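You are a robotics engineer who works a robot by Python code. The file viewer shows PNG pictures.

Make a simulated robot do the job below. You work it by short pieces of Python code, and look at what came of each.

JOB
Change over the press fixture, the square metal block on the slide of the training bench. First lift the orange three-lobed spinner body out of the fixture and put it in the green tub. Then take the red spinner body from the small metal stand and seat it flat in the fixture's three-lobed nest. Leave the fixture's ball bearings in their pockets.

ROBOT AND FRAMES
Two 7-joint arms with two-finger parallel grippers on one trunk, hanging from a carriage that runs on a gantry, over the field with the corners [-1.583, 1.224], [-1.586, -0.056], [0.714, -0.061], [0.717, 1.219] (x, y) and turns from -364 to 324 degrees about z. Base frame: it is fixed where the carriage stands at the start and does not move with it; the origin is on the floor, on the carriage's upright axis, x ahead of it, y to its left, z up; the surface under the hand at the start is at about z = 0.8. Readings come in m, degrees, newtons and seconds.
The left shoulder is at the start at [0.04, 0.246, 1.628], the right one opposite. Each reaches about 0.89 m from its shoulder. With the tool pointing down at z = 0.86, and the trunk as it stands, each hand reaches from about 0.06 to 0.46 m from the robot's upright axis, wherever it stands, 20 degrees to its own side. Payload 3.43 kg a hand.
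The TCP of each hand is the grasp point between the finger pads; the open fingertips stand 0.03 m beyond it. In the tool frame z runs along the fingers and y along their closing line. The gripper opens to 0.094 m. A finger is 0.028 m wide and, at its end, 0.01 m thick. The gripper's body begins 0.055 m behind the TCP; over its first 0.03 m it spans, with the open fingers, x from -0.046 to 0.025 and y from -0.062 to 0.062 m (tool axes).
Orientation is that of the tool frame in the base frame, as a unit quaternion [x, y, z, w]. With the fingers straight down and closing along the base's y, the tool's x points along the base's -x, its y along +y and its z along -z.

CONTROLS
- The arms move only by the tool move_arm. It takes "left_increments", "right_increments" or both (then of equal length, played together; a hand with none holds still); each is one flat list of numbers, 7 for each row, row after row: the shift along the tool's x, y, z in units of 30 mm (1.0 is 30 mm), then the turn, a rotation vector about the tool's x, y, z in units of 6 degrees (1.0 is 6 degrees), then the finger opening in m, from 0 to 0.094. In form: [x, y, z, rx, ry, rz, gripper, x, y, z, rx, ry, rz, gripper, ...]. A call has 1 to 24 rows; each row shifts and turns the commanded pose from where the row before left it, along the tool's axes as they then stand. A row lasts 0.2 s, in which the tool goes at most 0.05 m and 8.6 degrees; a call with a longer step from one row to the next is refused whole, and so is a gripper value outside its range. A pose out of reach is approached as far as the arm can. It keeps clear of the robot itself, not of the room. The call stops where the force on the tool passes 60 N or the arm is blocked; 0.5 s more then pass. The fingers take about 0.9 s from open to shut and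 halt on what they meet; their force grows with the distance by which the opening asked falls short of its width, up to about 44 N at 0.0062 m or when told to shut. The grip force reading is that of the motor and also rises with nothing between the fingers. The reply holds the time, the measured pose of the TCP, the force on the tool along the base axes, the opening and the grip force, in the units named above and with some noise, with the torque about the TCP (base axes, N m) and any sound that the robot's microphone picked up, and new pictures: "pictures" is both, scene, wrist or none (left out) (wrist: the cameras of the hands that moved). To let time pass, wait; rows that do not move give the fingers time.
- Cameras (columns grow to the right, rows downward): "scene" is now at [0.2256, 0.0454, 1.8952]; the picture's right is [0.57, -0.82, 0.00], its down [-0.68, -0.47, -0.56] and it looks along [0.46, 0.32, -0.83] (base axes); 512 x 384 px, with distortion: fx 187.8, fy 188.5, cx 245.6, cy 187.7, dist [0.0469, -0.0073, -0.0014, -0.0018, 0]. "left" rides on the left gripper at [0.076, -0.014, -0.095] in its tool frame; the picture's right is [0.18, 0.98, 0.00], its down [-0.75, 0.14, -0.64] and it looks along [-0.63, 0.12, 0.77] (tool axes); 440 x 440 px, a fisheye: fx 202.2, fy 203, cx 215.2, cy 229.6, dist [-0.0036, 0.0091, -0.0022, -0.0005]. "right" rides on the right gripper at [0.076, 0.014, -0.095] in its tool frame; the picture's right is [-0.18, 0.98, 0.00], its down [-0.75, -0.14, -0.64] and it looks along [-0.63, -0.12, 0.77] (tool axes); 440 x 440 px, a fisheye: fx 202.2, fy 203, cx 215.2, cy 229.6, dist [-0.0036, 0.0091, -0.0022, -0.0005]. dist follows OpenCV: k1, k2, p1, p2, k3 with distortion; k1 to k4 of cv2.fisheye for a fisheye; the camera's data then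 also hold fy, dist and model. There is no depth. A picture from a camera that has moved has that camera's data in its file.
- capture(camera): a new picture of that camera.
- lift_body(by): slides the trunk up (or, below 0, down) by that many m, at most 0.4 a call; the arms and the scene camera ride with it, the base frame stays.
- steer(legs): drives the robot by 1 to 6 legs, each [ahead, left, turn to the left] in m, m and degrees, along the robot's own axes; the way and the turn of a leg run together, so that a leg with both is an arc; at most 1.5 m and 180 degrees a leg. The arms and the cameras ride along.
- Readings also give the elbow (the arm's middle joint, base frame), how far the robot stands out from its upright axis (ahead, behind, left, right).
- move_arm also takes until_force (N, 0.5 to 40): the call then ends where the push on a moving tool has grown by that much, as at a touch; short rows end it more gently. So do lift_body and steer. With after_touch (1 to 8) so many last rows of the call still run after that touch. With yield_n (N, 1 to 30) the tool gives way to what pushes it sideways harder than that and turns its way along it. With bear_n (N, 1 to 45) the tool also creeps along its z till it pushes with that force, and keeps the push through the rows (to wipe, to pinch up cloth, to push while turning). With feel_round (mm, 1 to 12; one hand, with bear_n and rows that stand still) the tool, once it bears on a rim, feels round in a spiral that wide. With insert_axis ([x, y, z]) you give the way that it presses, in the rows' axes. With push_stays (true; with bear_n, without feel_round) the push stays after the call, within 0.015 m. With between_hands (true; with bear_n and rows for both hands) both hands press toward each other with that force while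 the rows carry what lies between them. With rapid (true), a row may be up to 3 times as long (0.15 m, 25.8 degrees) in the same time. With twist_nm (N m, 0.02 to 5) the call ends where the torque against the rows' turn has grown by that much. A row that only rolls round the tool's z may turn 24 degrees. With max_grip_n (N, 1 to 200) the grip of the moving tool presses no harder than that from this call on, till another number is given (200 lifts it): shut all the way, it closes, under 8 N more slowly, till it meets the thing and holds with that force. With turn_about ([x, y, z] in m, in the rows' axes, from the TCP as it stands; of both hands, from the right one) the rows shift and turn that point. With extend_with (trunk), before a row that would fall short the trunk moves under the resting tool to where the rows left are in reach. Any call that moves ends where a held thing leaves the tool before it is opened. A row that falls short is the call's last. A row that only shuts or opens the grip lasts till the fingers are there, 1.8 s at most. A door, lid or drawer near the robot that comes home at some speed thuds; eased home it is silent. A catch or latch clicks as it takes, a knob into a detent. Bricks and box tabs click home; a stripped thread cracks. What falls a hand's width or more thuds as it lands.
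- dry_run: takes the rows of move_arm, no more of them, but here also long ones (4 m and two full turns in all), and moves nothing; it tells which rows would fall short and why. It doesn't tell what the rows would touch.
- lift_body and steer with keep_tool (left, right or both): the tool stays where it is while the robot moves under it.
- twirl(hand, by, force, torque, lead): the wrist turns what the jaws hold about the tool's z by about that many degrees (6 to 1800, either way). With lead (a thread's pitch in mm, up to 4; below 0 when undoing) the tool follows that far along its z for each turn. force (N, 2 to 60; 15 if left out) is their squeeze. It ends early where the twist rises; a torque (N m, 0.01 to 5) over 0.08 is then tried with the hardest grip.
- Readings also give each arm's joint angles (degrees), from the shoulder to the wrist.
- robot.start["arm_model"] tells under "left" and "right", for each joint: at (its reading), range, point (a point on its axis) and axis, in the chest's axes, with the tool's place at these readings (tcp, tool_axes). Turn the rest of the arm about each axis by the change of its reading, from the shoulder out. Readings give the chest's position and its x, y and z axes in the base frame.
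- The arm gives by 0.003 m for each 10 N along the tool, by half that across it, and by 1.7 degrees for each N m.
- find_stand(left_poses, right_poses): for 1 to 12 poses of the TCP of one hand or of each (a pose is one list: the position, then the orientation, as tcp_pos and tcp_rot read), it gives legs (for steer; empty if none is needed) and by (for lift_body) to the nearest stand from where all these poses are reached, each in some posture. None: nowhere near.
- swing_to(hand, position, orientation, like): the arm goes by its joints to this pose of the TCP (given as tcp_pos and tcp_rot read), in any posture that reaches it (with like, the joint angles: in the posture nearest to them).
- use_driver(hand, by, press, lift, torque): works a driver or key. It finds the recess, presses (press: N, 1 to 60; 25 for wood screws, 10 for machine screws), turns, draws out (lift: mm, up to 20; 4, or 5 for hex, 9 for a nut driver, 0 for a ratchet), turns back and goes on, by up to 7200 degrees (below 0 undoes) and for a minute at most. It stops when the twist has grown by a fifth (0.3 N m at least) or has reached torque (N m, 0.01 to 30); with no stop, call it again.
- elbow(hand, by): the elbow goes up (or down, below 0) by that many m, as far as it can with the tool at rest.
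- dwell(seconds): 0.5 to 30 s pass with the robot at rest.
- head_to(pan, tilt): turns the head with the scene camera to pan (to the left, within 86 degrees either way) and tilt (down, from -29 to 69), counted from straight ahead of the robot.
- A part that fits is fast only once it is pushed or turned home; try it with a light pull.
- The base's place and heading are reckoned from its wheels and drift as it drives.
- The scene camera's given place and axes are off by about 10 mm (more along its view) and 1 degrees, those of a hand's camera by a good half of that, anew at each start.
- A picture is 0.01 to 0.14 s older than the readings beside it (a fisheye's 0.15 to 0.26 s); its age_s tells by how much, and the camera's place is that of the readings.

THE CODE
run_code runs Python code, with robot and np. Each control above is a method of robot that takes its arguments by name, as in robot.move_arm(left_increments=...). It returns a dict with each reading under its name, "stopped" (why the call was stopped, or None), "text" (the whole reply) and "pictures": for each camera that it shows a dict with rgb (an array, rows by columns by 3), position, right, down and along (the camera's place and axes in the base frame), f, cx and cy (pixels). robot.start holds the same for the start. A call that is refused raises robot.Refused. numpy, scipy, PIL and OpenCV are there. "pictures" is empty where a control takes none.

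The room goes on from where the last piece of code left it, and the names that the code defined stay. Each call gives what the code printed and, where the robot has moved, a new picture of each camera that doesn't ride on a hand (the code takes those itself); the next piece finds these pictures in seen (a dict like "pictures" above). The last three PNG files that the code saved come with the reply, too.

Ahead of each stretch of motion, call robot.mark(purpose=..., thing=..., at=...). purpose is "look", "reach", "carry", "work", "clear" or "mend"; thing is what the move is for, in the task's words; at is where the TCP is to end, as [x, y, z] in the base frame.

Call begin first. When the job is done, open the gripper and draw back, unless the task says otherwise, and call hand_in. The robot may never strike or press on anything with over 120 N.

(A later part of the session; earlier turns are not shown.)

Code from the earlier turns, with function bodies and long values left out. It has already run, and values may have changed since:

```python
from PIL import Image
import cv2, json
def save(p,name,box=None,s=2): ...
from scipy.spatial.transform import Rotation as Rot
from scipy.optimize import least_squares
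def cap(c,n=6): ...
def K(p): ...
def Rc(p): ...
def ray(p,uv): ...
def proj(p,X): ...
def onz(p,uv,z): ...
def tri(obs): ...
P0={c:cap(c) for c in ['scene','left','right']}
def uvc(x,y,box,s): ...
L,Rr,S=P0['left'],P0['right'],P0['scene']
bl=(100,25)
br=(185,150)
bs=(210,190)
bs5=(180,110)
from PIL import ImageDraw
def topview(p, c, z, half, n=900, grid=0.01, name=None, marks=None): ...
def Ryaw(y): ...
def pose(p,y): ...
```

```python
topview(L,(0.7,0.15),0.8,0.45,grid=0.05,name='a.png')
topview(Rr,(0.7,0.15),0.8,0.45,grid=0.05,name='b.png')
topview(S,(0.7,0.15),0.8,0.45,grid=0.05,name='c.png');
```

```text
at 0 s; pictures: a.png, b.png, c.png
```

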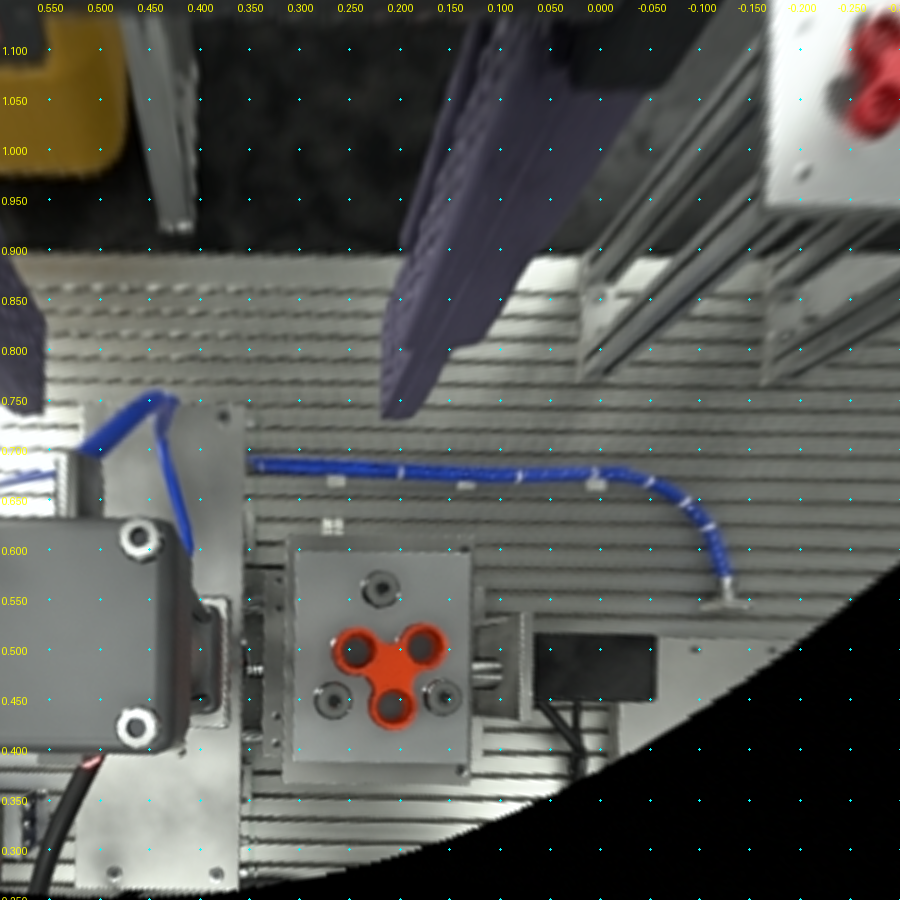

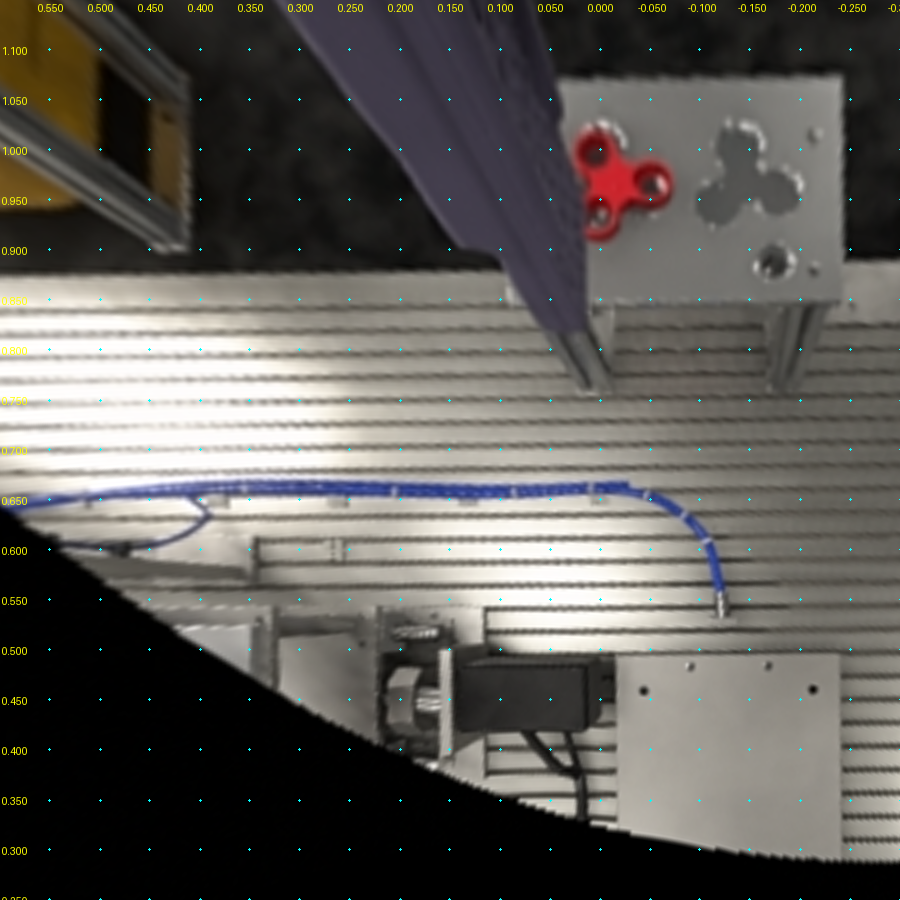

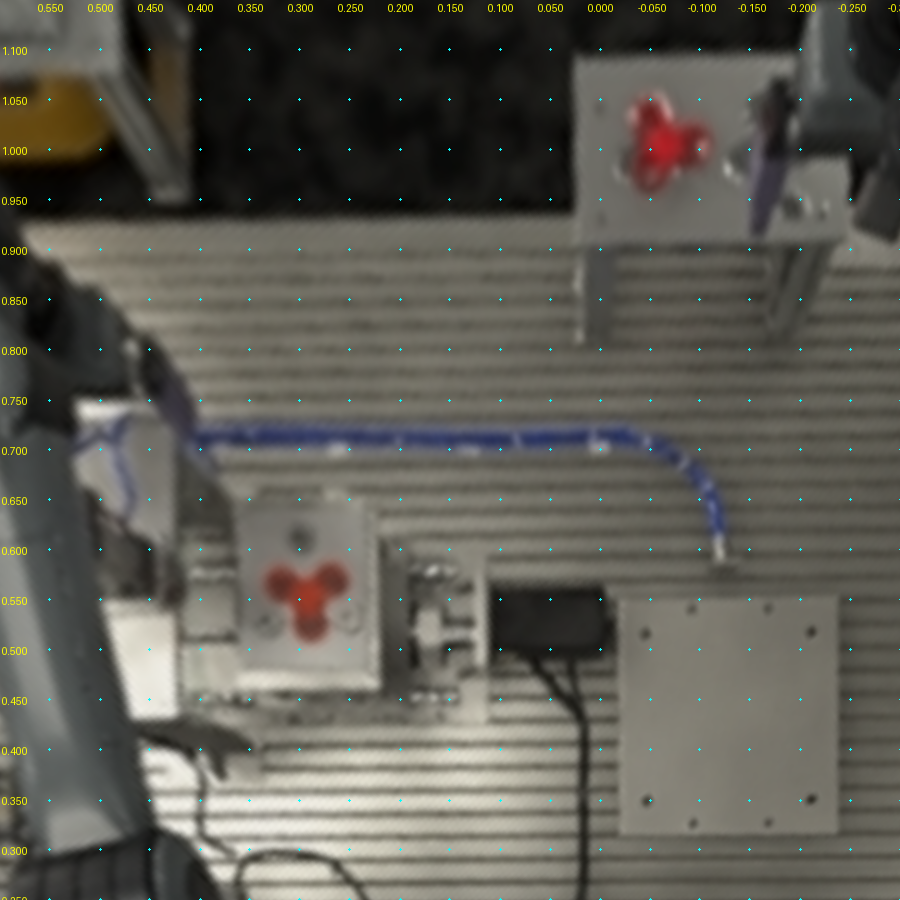

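```python
AM=robot.start['arm_model']
def fk(h,q):
    m=AM[h]; R=np.eye(3); t=np.zeros(3); pts=[]
    for i in range(7):
        a=np.array(m['axis'][i]); a/=np.linalg.norm(a); p=np.array(m['point'][i])
        pts.append(R@p+t)
        Ri=Rot.from_rotvec(a*np.radians(q[i]-m['at'][i])).as_matrix()
        t=R@(p-Ri@p)+t; R=R@Ri
    return R@np.array(m['tcp'])+t, R@np.array(m['tool_axes']).T, np.array(pts)
def ik(h,p,R,q0=None):
    m=AM[h]; q0=np.array(m['at'] if q0 is None else q0,float); lo,hi=np.array(m['range']).T
    def f(q):
        P,Q,_=fk(h,q); return np.r_[(P-p)*1000,Rot.from_matrix(Q@R.T).as_rotvec()*200,(q-q0)*0.003]
    s=least_squares(f,np.clip(q0,lo+3.1,hi-3.1),bounds=(lo+3,hi-3))
    return s.x,np.linalg.norm(s.fun[:6])
def test(h,p,yaw,base,dz,q0=None,R=None):
    Rb=Rot.from_euler('z',base[2],degrees=True); c=np.array([base[0],base[1],1.627+dz])
    Rt=Ryaw(yaw) if R is None else R
    q,e=ik(h,Rb.inv().apply(np.array(p)-c),(Rb.inv()*Rt).as_matrix(),q0)
    el=Rb.apply(fk(h,q)[2][3])+c
    print(h,p,yaw,base,dz,'err %.1f'%e,np.round(q),'elbow',np.round(el,2)); return q
for dz in (0,-0.1,-0.2): test('left',(0.475,0.256,0.98),92,(0,0,0),dz)
for hd in (0,-20,-30,-45,-60):
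    for dz in (-0.15,-0.2,-0.25,-0.3,-0.4): test('left',(1.39,0.08,0.84),60,(0.71,0.0,hd),dz)
for b in [(0.35,-0.05,0),(0.3,0,-30),(0.3,0,-45)]: test('left',(0.835,-0.046,0.99),60,b,-0.2)
for dz in (-0.1,-0.2,-0.3): test('right',(0.628,-0.132,1.25),0,(0,0,0),dz)
save(S,'s.png',(0,230,300,384),4)
```

```text
left (0.475, 0.256, 0.98) 92 (0, 0, 0) 0 err 0.0 [ 18. -13.  16.  56.  42. -65.  40.] elbow [0.17 0.18 1.32]
left (0.475, 0.256, 0.98) 92 (0, 0, 0) -0.1 err 0.0 [ 12.  -2.  -7.  78.  55. -90.  44.] elbow [0.14 0.23 1.2 ]
left (0.475, 0.256, 0.98) 92 (0, 0, 0) -0.2 err 0.0 [  11.    9.  -14.   96.   39. -109.   67.] elbow [0.13 0.29 1.1 ]
left (1.39, 0.08, 0.84) 60 (0.71, 0.0, 0) -0.15 err 77.7 [ 48. -11. -10.  10.  -0. -47.  75.] elbow [1.02 0.18 1.28]
left (1.39, 0.08, 0.84) 60 (0.71, 0.0, 0) -0.2 err 54.4 [ 52. -11.  -9.  10.  -0. -54.  75.] elbow [1.03 0.17 1.25]
left (1.39, 0.08, 0.84) 60 (0.71, 0.0, 0) -0.25 err 34.1 [ 55. -12.  -8.  10.  -0. -60.  75.] elbow [1.04 0.17 1.21]
left (1.39, 0.08, 0.84) 60 (0.71, 0.0, 0) -0.3 err 16.8 [ 59. -13.  -7.  10.  -0. -67.  75.] elbow [1.05 0.17 1.19]
left (1.39, 0.08, 0.84) 60 (0.71, 0.0, 0) -0.4 err 0.0 [ 58. -15.  -7.  27.  23. -86.  54.] elbow [1.04 0.15 1.08]
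left (1.39, 0.08, 0.84) 60 (0.71, 0.0, -20) -0.15 err 20.6 [ 46.   4.   4.  10.  -0. -53.  74.] elbow [1.09 0.15 1.27]
left (1.39, 0.08, 0.84) 60 (0.71, 0.0, -20) -0.2 err 0.0 [ 46.   2.  11.  19.  14. -64.  58.] elbow [1.09 0.14 1.21]
left (1.39, 0.08, 0.84) 60 (0.71, 0.0, -20) -0.25 err 0.0 [ 40.  -1.   9.  39.  31. -76.  43.] elbow [1.06 0.13 1.14]
left (1.39, 0.08, 0.84) 60 (0.71, 0.0, -20) -0.3 err 0.0 [ 37.   0.   3.  50.  37. -87.  40.] elbow [1.05 0.14 1.08]
left (1.39, 0.08, 0.84) 60 (0.71, 0.0, -20) -0.4 err 0.0 [  37.    6.   -7.   67.   36. -106.   47.] elbow [1.06 0.17 0.98]
left (1.39, 0.08, 0.84) 60 (0.71, 0.0, -30) -0.15 err 0.0 [ 39.   8.  23.  21.  16. -59.  53.] elbow [1.1  0.13 1.24]
left (1.39, 0.08, 0.84) 60 (0.71, 0.0, -30) -0.2 err 0.0 [ 33.   3.  22.  43.  31. -72.  40.] elbow [1.06 0.12 1.16]
left (1.39, 0.08, 0.84) 60 (0.71, 0.0, -30) -0.25 err 0.0 [ 30.   4.  16.  55.  38. -83.  37.] elbow [1.05 0.12 1.1 ]
left (1.39, 0.08, 0.84) 60 (0.71, 0.0, -30) -0.3 err 0.0 [ 27.   7.   9.  65.  41. -94.  38.] elbow [1.05 0.14 1.04]
left (1.39, 0.08, 0.84) 60 (0.71, 0.0, -30) -0.4 err 0.0 [  27.   14.    2.   79.   35. -111.   49.] elbow [1.06 0.18 0.95]
left (1.39, 0.08, 0.84) 60 (0.71, 0.0, -45) -0.15 err 0.0 [ 23.   8.  43.  48.  28. -68.  36.] elbow [1.07 0.08 1.18]
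left (1.39, 0.08, 0.84) 60 (0.71, 0.0, -45) -0.2 err 0.0 [ 20.   7.  37.  61.  36. -79.  32.] elbow [1.05 0.09 1.12]
left (1.39, 0.08, 0.84) 60 (0.71, 0.0, -45) -0.25 err 0.0 [ 16.   9.  30.  70.  42. -89.  32.] elbow [1.05 0.11 1.07]
left (1.39, 0.08, 0.84) 60 (0.71, 0.0, -45) -0.3 err 0.0 [ 13.  13.  25.  79.  42. -99.  36.] elbow [1.05 0.14 1.02]
left (1.39, 0.08, 0.84) 60 (0.71, 0.0, -45) -0.4 err 4.6 [  15.   11.   36.   95.   -0. -112.   68.] elbow [1.05 0.13 0.91]
left (1.39, 0.08, 0.84) 60 (0.71, 0.0, -60) -0.15 err 0.0 [ 14.   9.  63.  59.  29. -72.  30.] elbow [1.06 0.05 1.16]
left (1.39, 0.08, 0.84) 60 (0.71, 0.0, -60) -0.2 err 0.0 [ 11.   8.  57.  70.  36. -82.  27.] elbow [1.05 0.06 1.11]
left (1.39, 0.08, 0.84) 60 (0.71, 0.0, -60) -0.25 err 0.0 [  7.  10.  51.  79.  42. -92.  27.] elbow [1.04 0.08 1.05]
left (1.39, 0.08, 0.84) 60 (0.71, 0.0, -60) -0.3 err 0.0 [   2.   13.   46.   88.   41. -101.   32.] elbow [1.05 0.11 1.  ]
left (1.39, 0.08, 0.84) 60 (0.71, 0.0, -60) -0.4 err 11.3 [   6.   10.   58.  103.   -0. -112.   61.] elbow [1.04 0.09 0.9 ]
left (0.835, -0.046, 0.99) 60 (0.35, -0.05, 0) -0.2 err 0.0 [  23.   -7.  -39.   81.   37. -106.   62.] elbow [0.54 0.14 1.13]
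left (0.835, -0.046, 0.99) 60 (0.3, 0, -30) -0.2 err 0.0 [  14.    8.  -18.   95.   38. -110.   69.] elbow [0.57 0.17 1.11]
left (0.835, -0.046, 0.99) 60 (0.3, 0, -45) -0.2 err 0.0 [   0.   13.   -1.  108.   37. -112.   71.] elbow [0.58 0.18 1.1 ]
right (0.628, -0.132, 1.25) 0 (0, 0, 0) -0.1 err 17.4 [  43.   -8.   -8.   71.    0. -112.   11.] elbow [ 0.29 -0.2   1.3 ]
right (0.628, -0.132, 1.25) 0 (0, 0, 0) -0.2 err 61.9 [  49.   -8.   -7.   75.    0. -112.   11.] elbow [ 0.31 -0.19  1.23]
right (0.628, -0.132, 1.25) 0 (0, 0, 0) -0.3 err 98.1 [  62.  -10.   -5.   68.    0. -112.   11.] elbow [ 0.35 -0.19  1.2 ]
at 0 s; pictures: s.png
```

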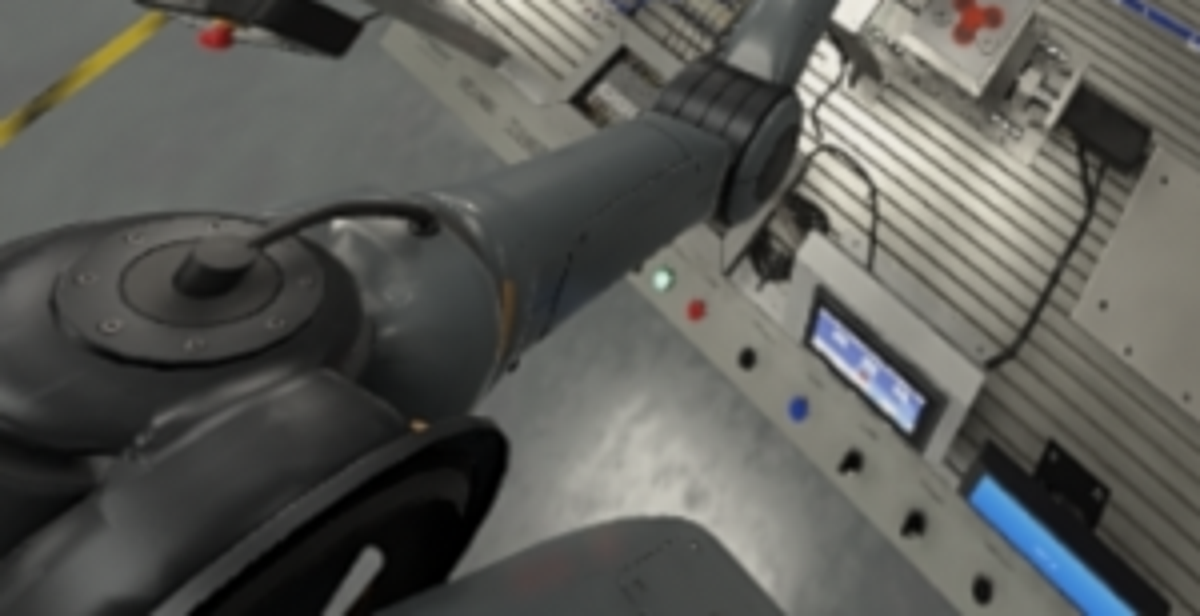

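```python
last=dict(robot.start)
def cur(): return np.array(last['left_tcp_pos'],float),Rot.from_quat(last['left_tcp_rot'])
def yaw_of(R): return (R*Rot.from_quat([0,1,0,0]).inv()).as_euler('ZYX',degrees=True)
def rows_for(path,start=None):
    p,R=start or cur(); out=[]
    for (p2,R2,g) in path:
        out+=list(R.inv().apply(np.array(p2)-p)/0.03)+list(np.degrees((R.inv()*R2).as_rotvec())/6)+[g]
        p,R=np.array(p2),R2
    return [float(v) for v in out]
def rep(r):
    global last
    last=r; p,R=cur()
    print('stopped:',r['stopped'],'| t',r['time_s'],'tcp',p,'ypr',np.round(yaw_of(R),2),'F',r['left_ft_force'],'T',r['left_wrist_torque'],'w',r['left_gripper_width'],'gf',r['left_grip_force'],'\n  q',r['left_joint angles'],'elbow',r['left_elbow'],'base',r['robot x, y, heading'],'chest',r['chest position'],'rtcp',r['right_tcp_pos'])
    extra=[k for k in r if k not in robot.start]
    if extra: print({k:r[k] for k in extra})
    return r
def sm(t): t=np.clip(t,0,1); return t*t*(3-2*t)
def line(p1,yaw1,g,n,R1=None):
    p0,R0=cur(); R1=Ryaw(yaw1) if R1 is None else R1; rv=(R1*R0.inv()).as_rotvec()
    return [(p0+(np.array(p1)-p0)*sm(i/n),Rot.from_rotvec(rv*sm(i/n))*R0,g) for i in range(1,n+1)]
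V=[]
def view(tag,n=8):
    ims=[];ps=[];qs=[];cs=[]
    for i in range(n+1):
        r=robot.capture(camera='left'); p=r['pictures']['left']
        if i==0: continue
        ims.append(p['rgb'].astype(float)); cs.append(np.r_[p['position'],p['right'],p['down'],p['along']])
    p=dict(p); p['rgb']=np.clip(np.mean(ims,0)+.5,0,255).astype(np.uint8)
    c=np.mean(cs,0); p['position'],p['right'],p['down'],p['along']=c[:3],c[3:6],c[6:9],c[9:]
    p['tcp']=cur(); p['tag']=tag; p['w']=last['left_gripper_width']; V.append(p); print('view',len(V)-1,tag,'cam std',np.std(cs,0)[:3]); return p
v0=view('start')
p0,R0=cur(); p1=np.array([0.466,0.256,1.085]); n=18; path=[]
for i in range(1,n+1):
    t=i/n
    s=np.clip((t-0.2)/0.8,0,1); s2=0.5*s+0.5*sm(s)
    path.append((np.array([p0[0]+(p1[0]-p0[0])*sm((t-0.2)/0.8),p0[1]+(p1[1]-p0[1])*sm(t/0.55),p0[2]+(p1[2]-p0[2])*sm((t-0.45)/0.55)]),Ryaw(92*s2),0.094 if t<0.3 else 0.072))
rows=rows_for(path)
print(robot.dry_run(left_increments=rows)['text'])
robot.mark(purpose='reach',thing='orange spinner body',at=[0.466,0.256,0.985])
rep(robot.move_arm(left_increments=rows))
v1=view('above')
save(v1,'l.png')
topview(v1,(0.48,0.26),0.957,0.1,grid=0.02,name='a.png');
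```

```text
view 0 start cam std [0. 0. 0.]
every row is in reach
stopped: stopped in row 7 (left hand): the force on the tool passed its limit at 65 N (the readings are from after the stop); the commanded pose is now the measured one | t 2.6 tcp [0.5501 0.3339 1.1571] ypr [ 5.03 -1.44  1.43] F [0.4, 5.4, 3.1] T [0.28, 0.07, -0.09] w 0.094 gf 0.4 
  q [20.4, 4.3, 6.3, 77.9, 3.4, -97.0, -5.8] elbow [0.187, 0.275, 1.3246] base [-0.0004, 0.0025, 0.1] chest [-0.0004, 0.0016, 1.6286] rtcp [0.6286, -0.1275, 1.2509]
{"left joints allow a turn about the tool's z of": [240.0, -240.0], 'stops so far': '1, the hardest at 65 N', 'stopped in row 7 (left hand)': 'the force on the tool passed its limit at 65 N (the readings are from after the stop); the commanded pose is now the measured one'}
view 1 above cam std [0. 0. 0.]
at 3 s; hardest force stop 65 N; pictures: scene, l.png, a.png
```

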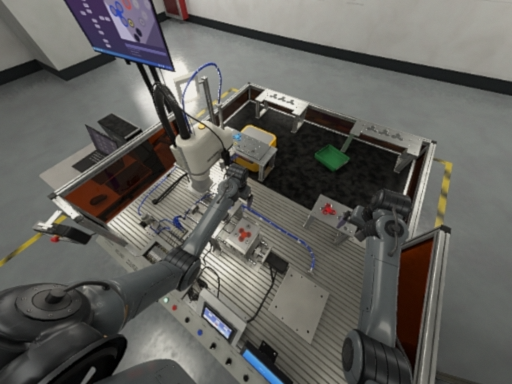

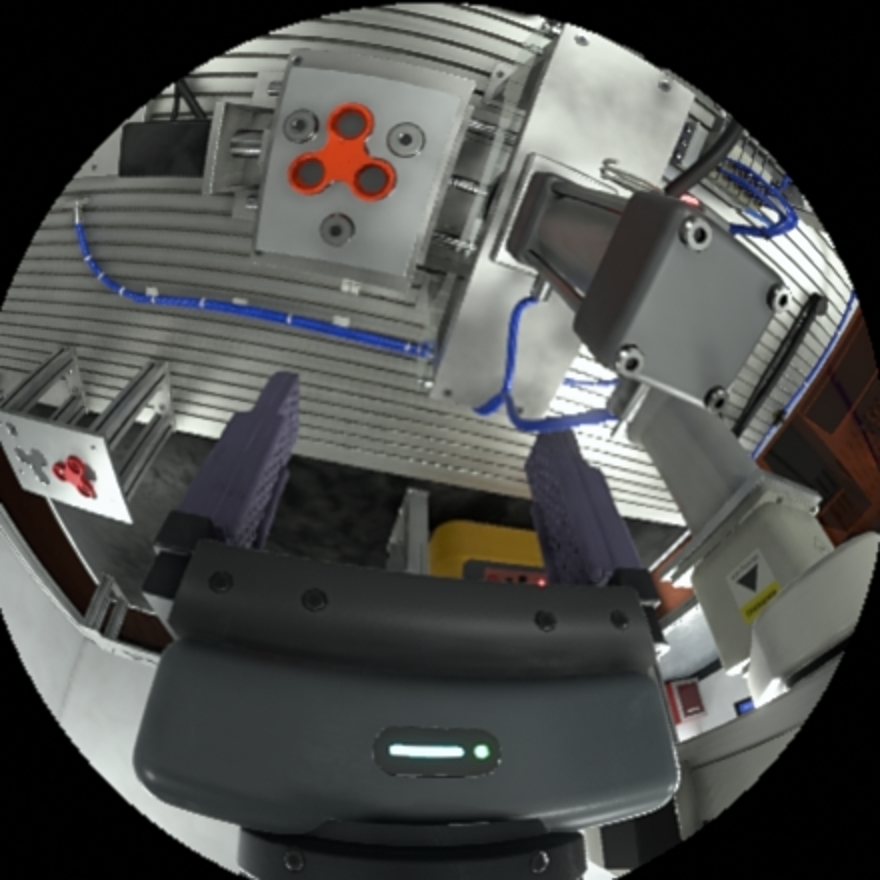

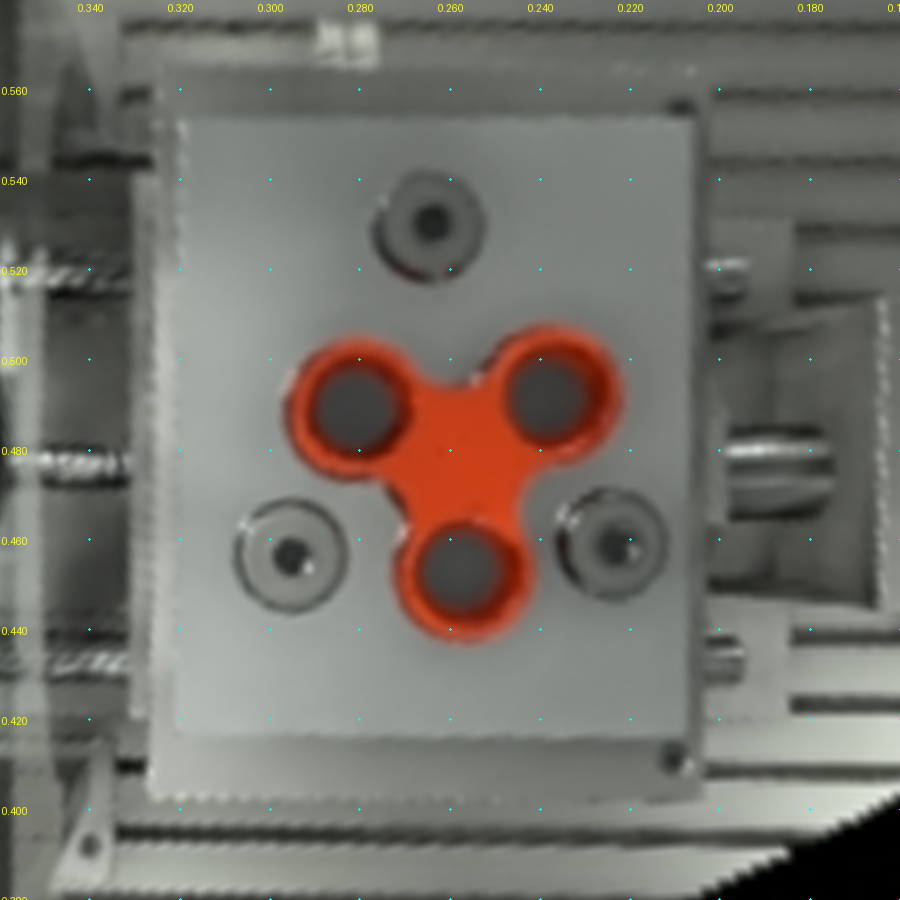

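```python
for nm,a,b in [('bolt1',(549,162),(696,234)),('bolt2',(688,222),(780,298)),('bolt3',(504,315),(629,361)),('bolt4',(636,352),(716,400)),('hose root',(528,384),(612,415)),('plate hole',(416,391),(448,393))]:
    print(nm,tri([(v0,np.array(a)/2),(v1,np.array(b)/2)]))
save(v0,'a.png',(200,130,340,270),7)
save(v1,'b.png',(200,130,340,270),7)
S1=cap('scene'); save(S1,'s.png',(190,160,280,260),10)
```

```text
bolt1 (array([0.4616, 0.3662, 1.1732]), [array([-0.1,  0. ]), array([ 0.1, -0. ])])
bolt2 (array([0.462 , 0.3985, 1.174 ]), [array([ 0.1, -0.5]), array([-0.1,  0.4])])
bolt3 (array([0.4945, 0.3655, 1.1736]), [array([-0.1,  0.1]), array([ 0.1, -0.1])])
bolt4 (array([0.495 , 0.3988, 1.1731]), [array([-0. , -0.1]), array([0. , 0.1])])
hose root (array([0.5168, 0.3812, 1.1586]), [array([-0.1,  0.2]), array([ 0.1, -0.2])])
plate hole (array([0.5895, 0.3591, 1.0475]), [array([-0.1,  0. ]), array([0.1, 0. ])])
at 3 s; pictures: a.png, b.png, s.png
```

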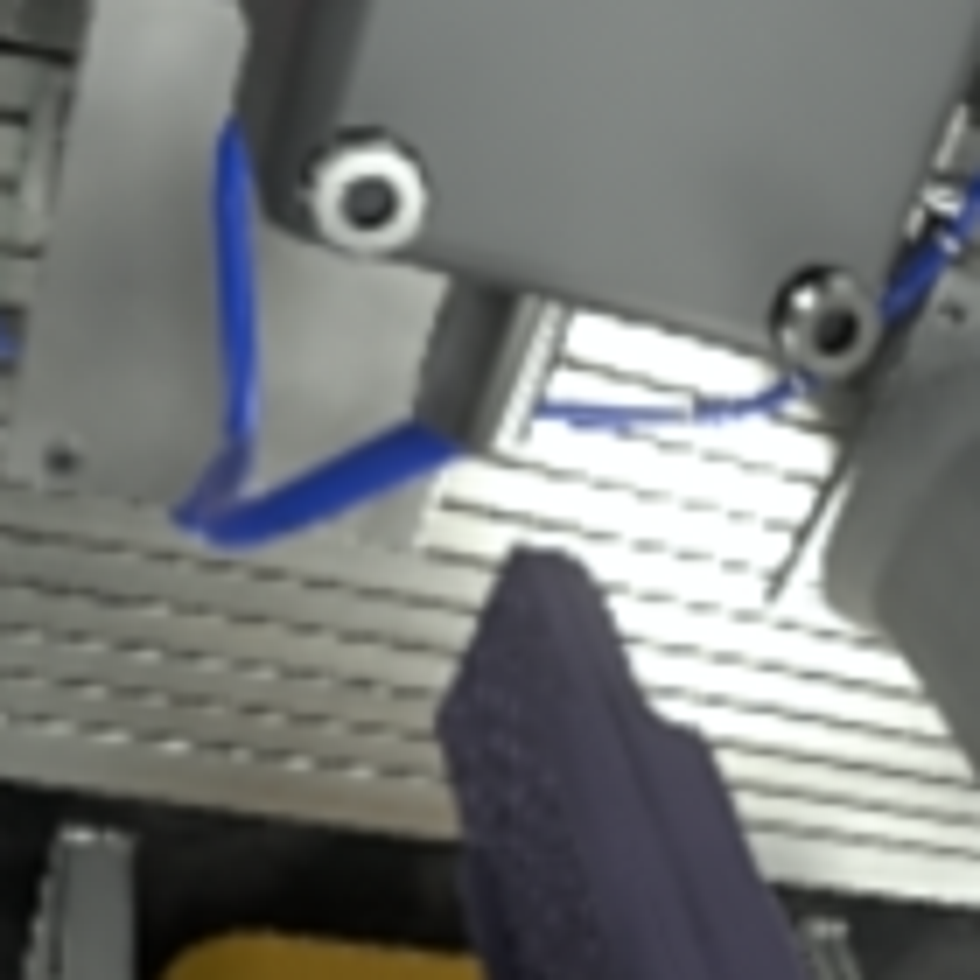

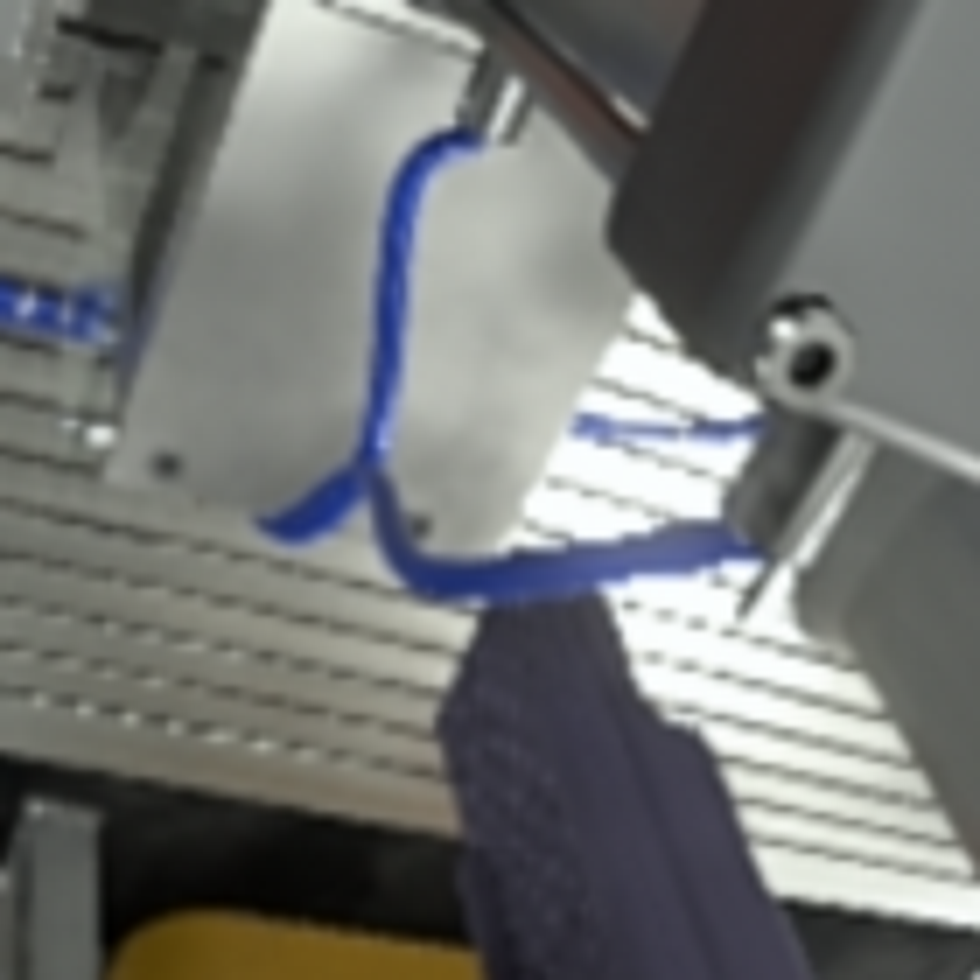

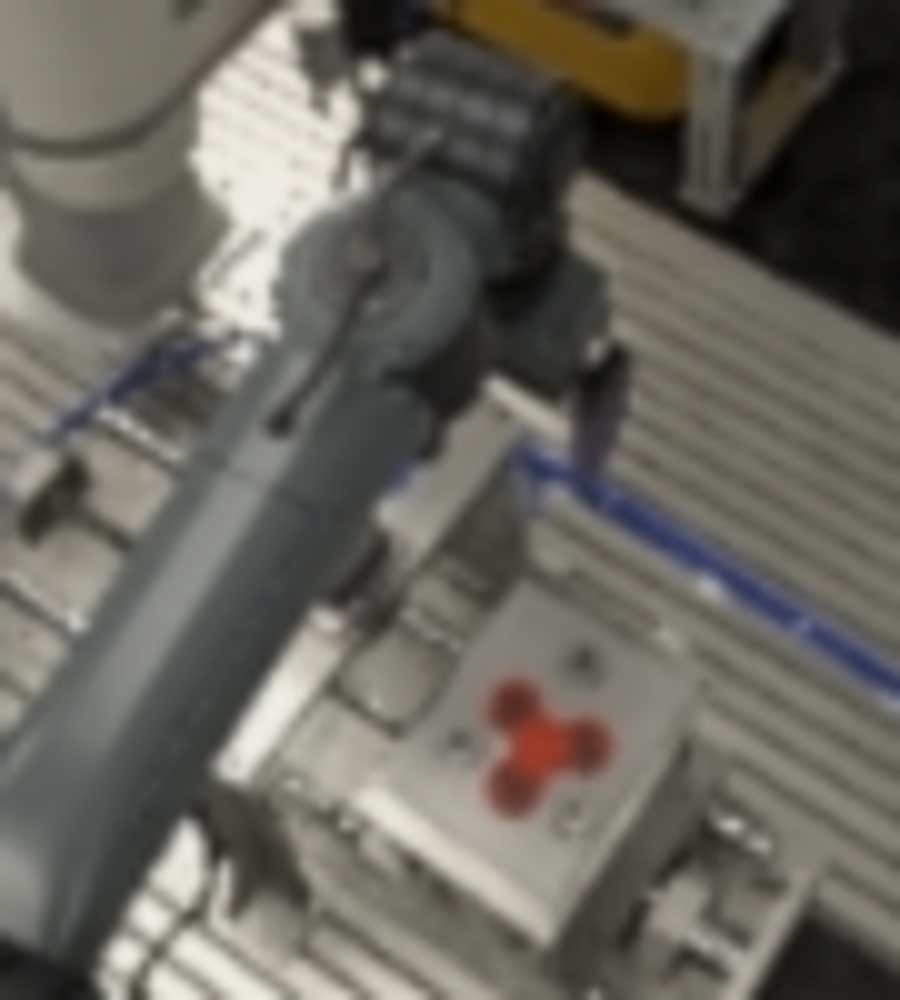

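```python
from scipy.interpolate import PchipInterpolator
def spline(keys,g):
    # keys: (row, pos, yaw); starts from the current pose; tilt fades out in the first span
    p0,R0=cur(); y0=yaw_of(R0)[0]; tilt=(R0*Ryaw(y0).inv()).as_rotvec()
    ts=[-1,0]+[k[0] for k in keys]+[keys[-1][0]+1]
    vs=[np.r_[p0,y0]]*2+[np.r_[k[1],k[2]] for k in keys]; vs.append(vs[-1])
    f=PchipInterpolator(ts,np.array(vs)); out=[]
    for i in range(1,keys[-1][0]+1):
        v=f(i); out.append((v[:3],Rot.from_rotvec(tilt*(1-sm(i/keys[0][0])))*Ryaw(v[3]),g(i) if callable(g) else g))
    return out
path=spline([(4,(0.570,0.336,1.198),5),(9,(0.562,0.262,1.192),20),(15,(0.50,0.248,1.145),62),(21,(0.466,0.257,1.085),92)],lambda i:0.094 if i<9 else 0.072)
rows=rows_for(path); a=np.array(rows).reshape(-1,7); print(np.linalg.norm(a[:,:3],axis=1).max()*30,np.linalg.norm(a[:,3:6],axis=1).max()*6)
d=robot.dry_run(left_increments=rows)['text']; print(d)
assert 'every row' in d
robot.mark(purpose='mend',thing='get clear of the press hose and above the orange spinner body',at=[0.466,0.257,1.085])
rep(robot.move_arm(left_increments=rows))
v2=view('above')
save(v2,'l.png')
topview(v2,(0.48,0.26),0.957,0.1,grid=0.02,name='a.png');
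```

```text
21.02456154577024 8.032961854069645
every row is in reach
stopped: None | t 8.0 tcp [0.4659 0.254  1.0841] ypr [92.43  0.57  0.09] F [0.9, 0.0, 0.2] T [0.01, -0.01, 0.02] w 0.072 gf 0.0 
  q [5.8, -0.2, -1.1, 86.0, 13.4, -92.0, 80.1] elbow [0.1054, 0.2447, 1.2938] base [-0.0004, 0.0026, 0.1] chest [0.0005, 0.0008, 1.6265] rtcp [0.6283, -0.128, 1.2508]
{"left joints allow a turn about the tool's z of": [340.0, -150.0], 'stops so far': '1, the hardest at 65 N'}
view 2 above cam std [0. 0. 0.]
at 8 s; pictures: scene, l.png, a.png
```

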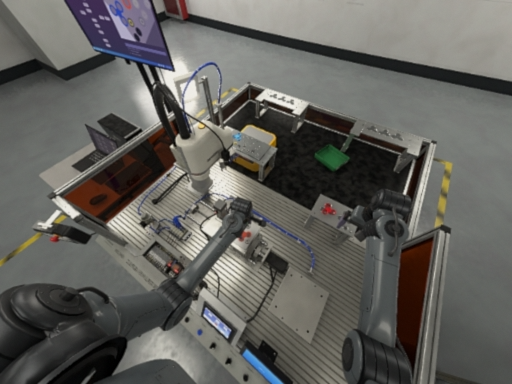

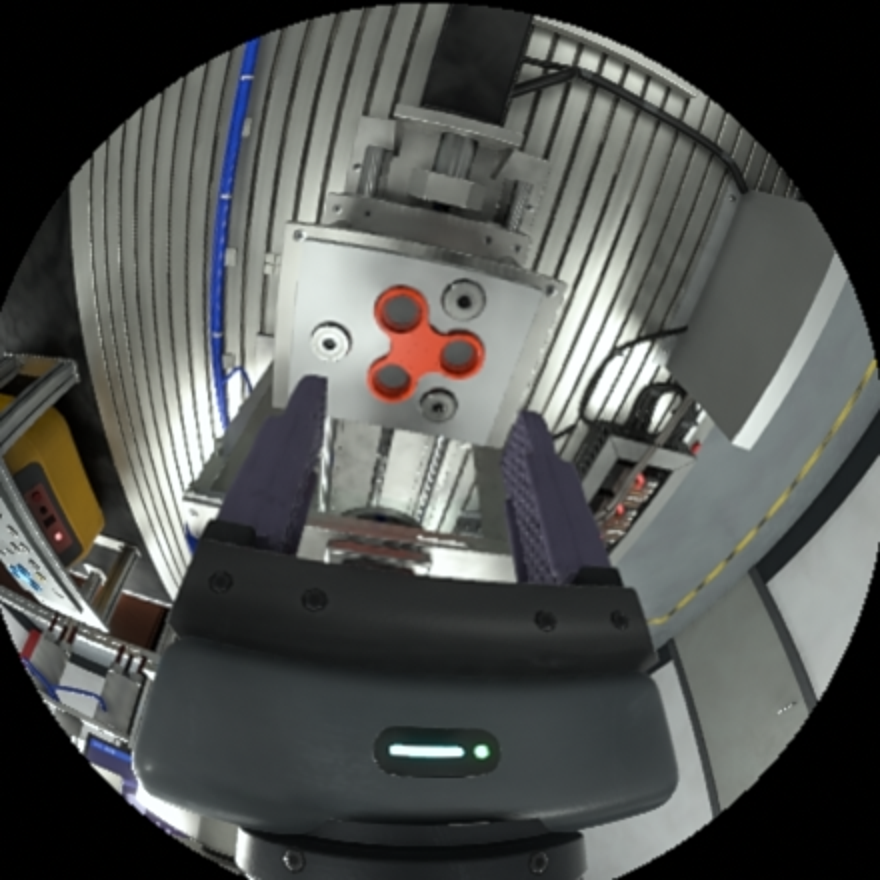

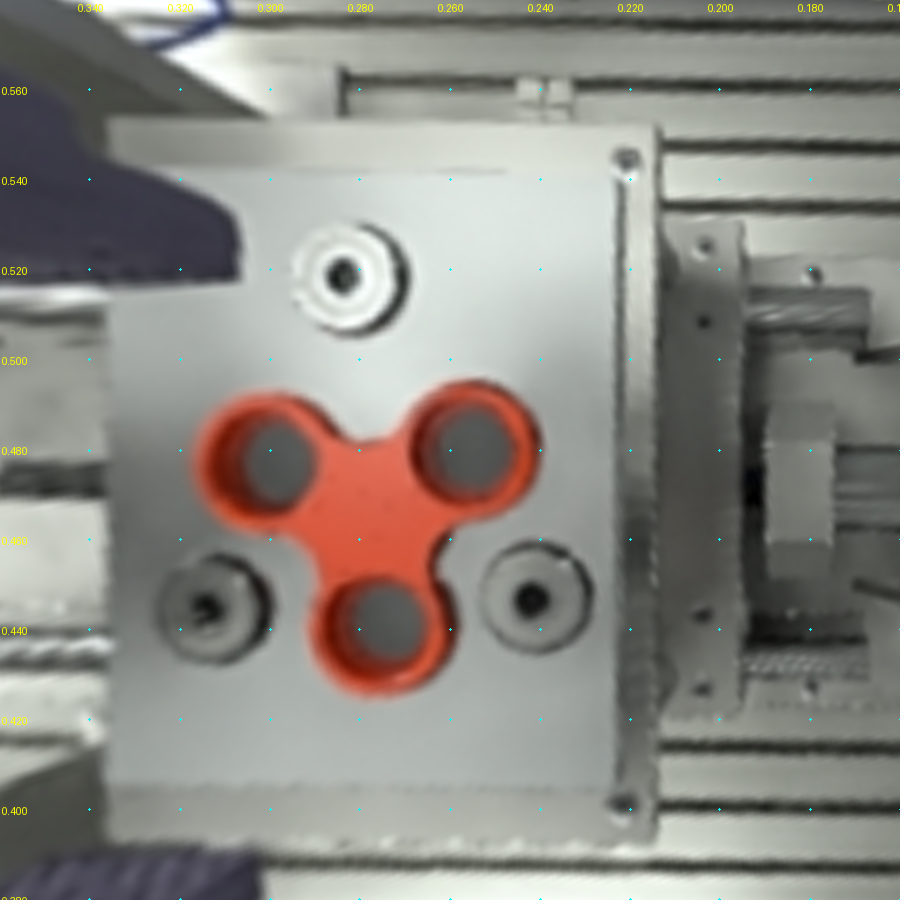

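```python
for v,nm in ((v0,'a.png'),(v1,'b.png'),(v2,'c.png')): topview(v,(0.7,0.2),0.8,0.3,grid=None,name=nm)
```

```text
at 8 s; pictures: a.png, b.png, c.png
```

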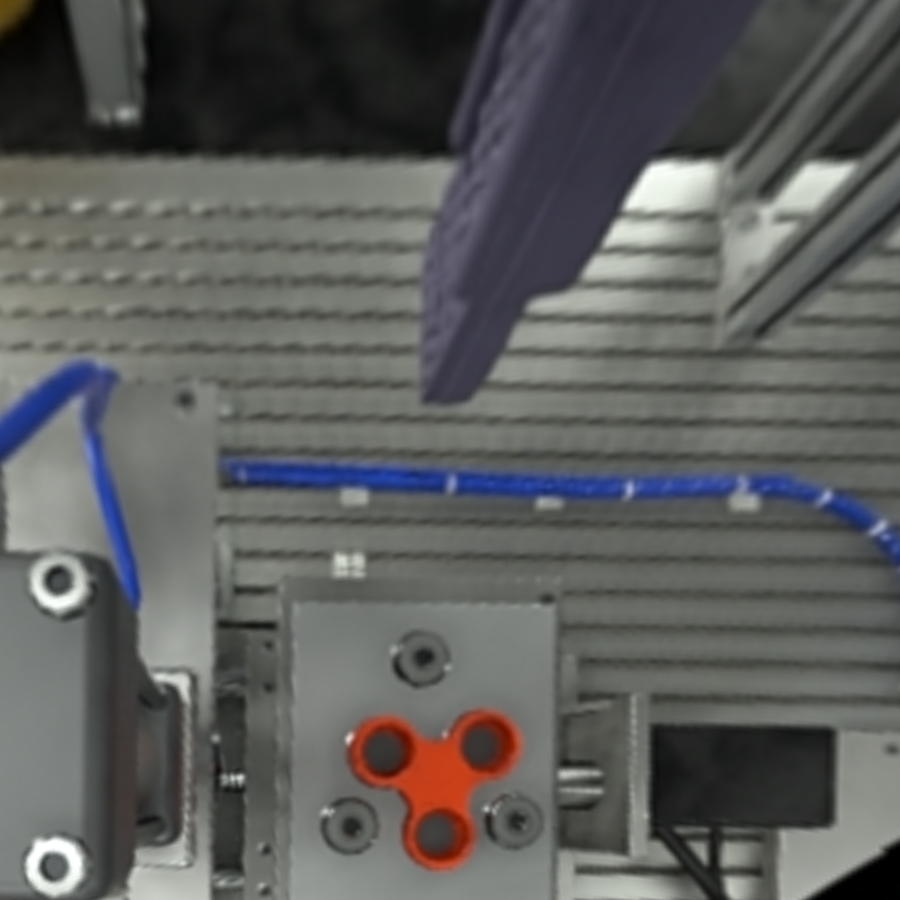

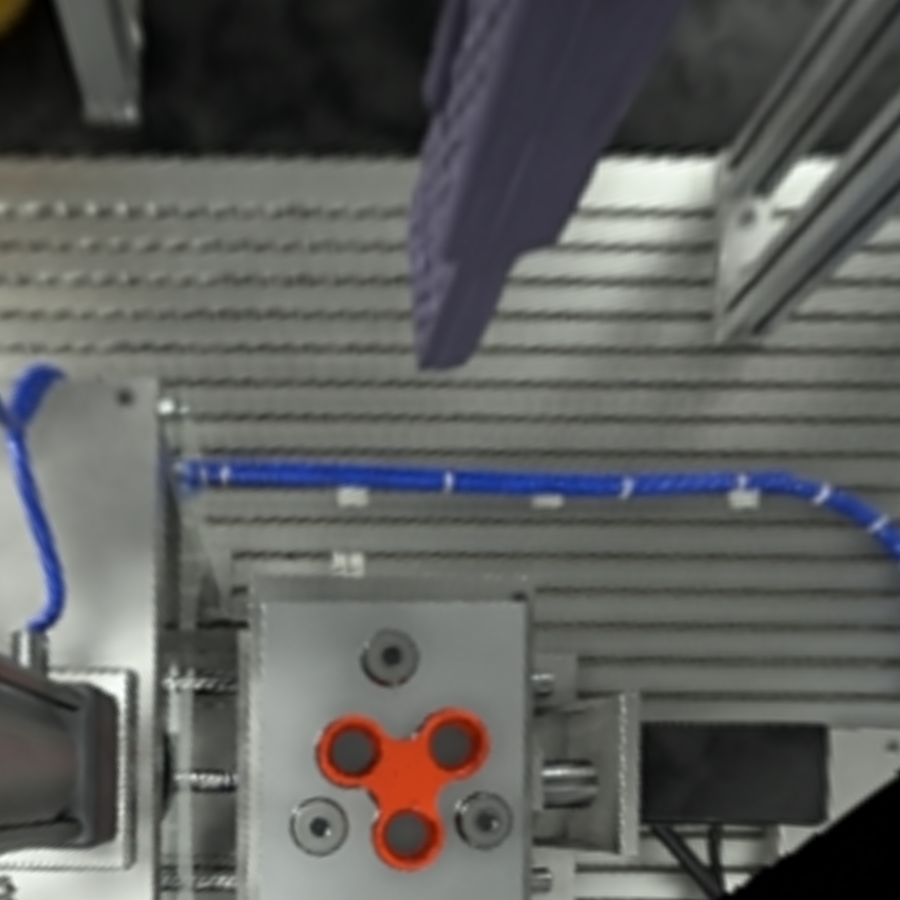

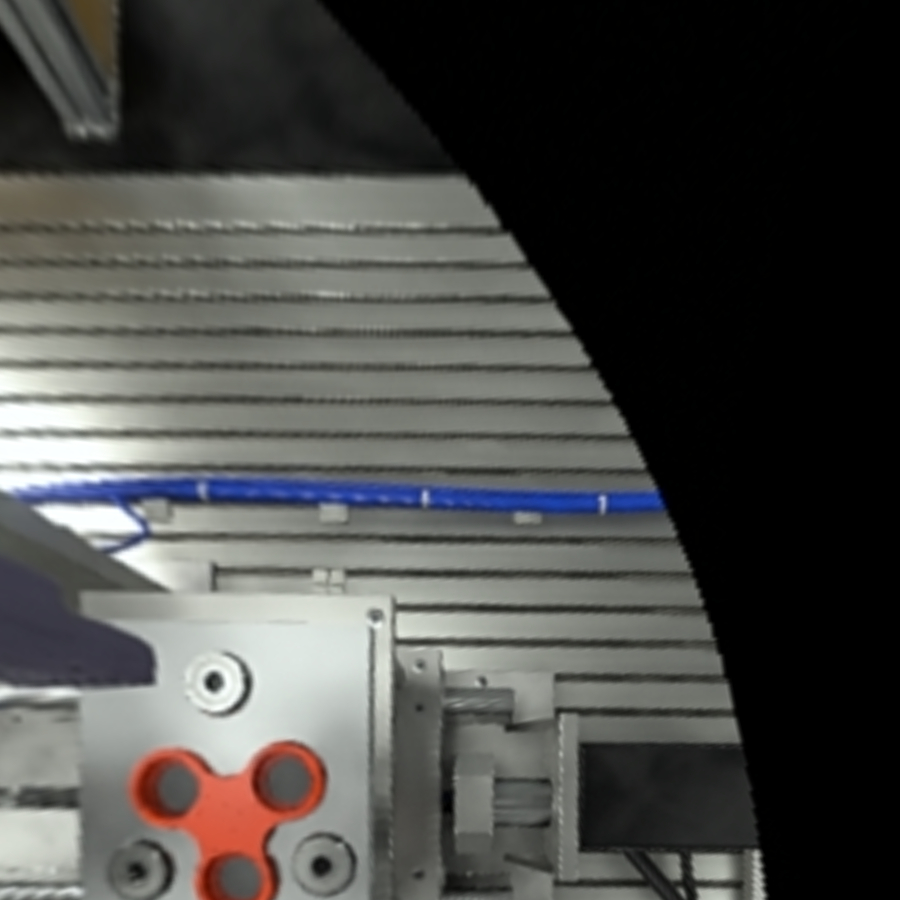

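```python
save(v2,'a.png',(95,170,195,290),8); save(v2,'b.png',(225,185,325,305),8); save(v2,'c.png',(145,125,265,225),8)
```

```text
at 8 s; pictures: a.png, b.png, c.png
```

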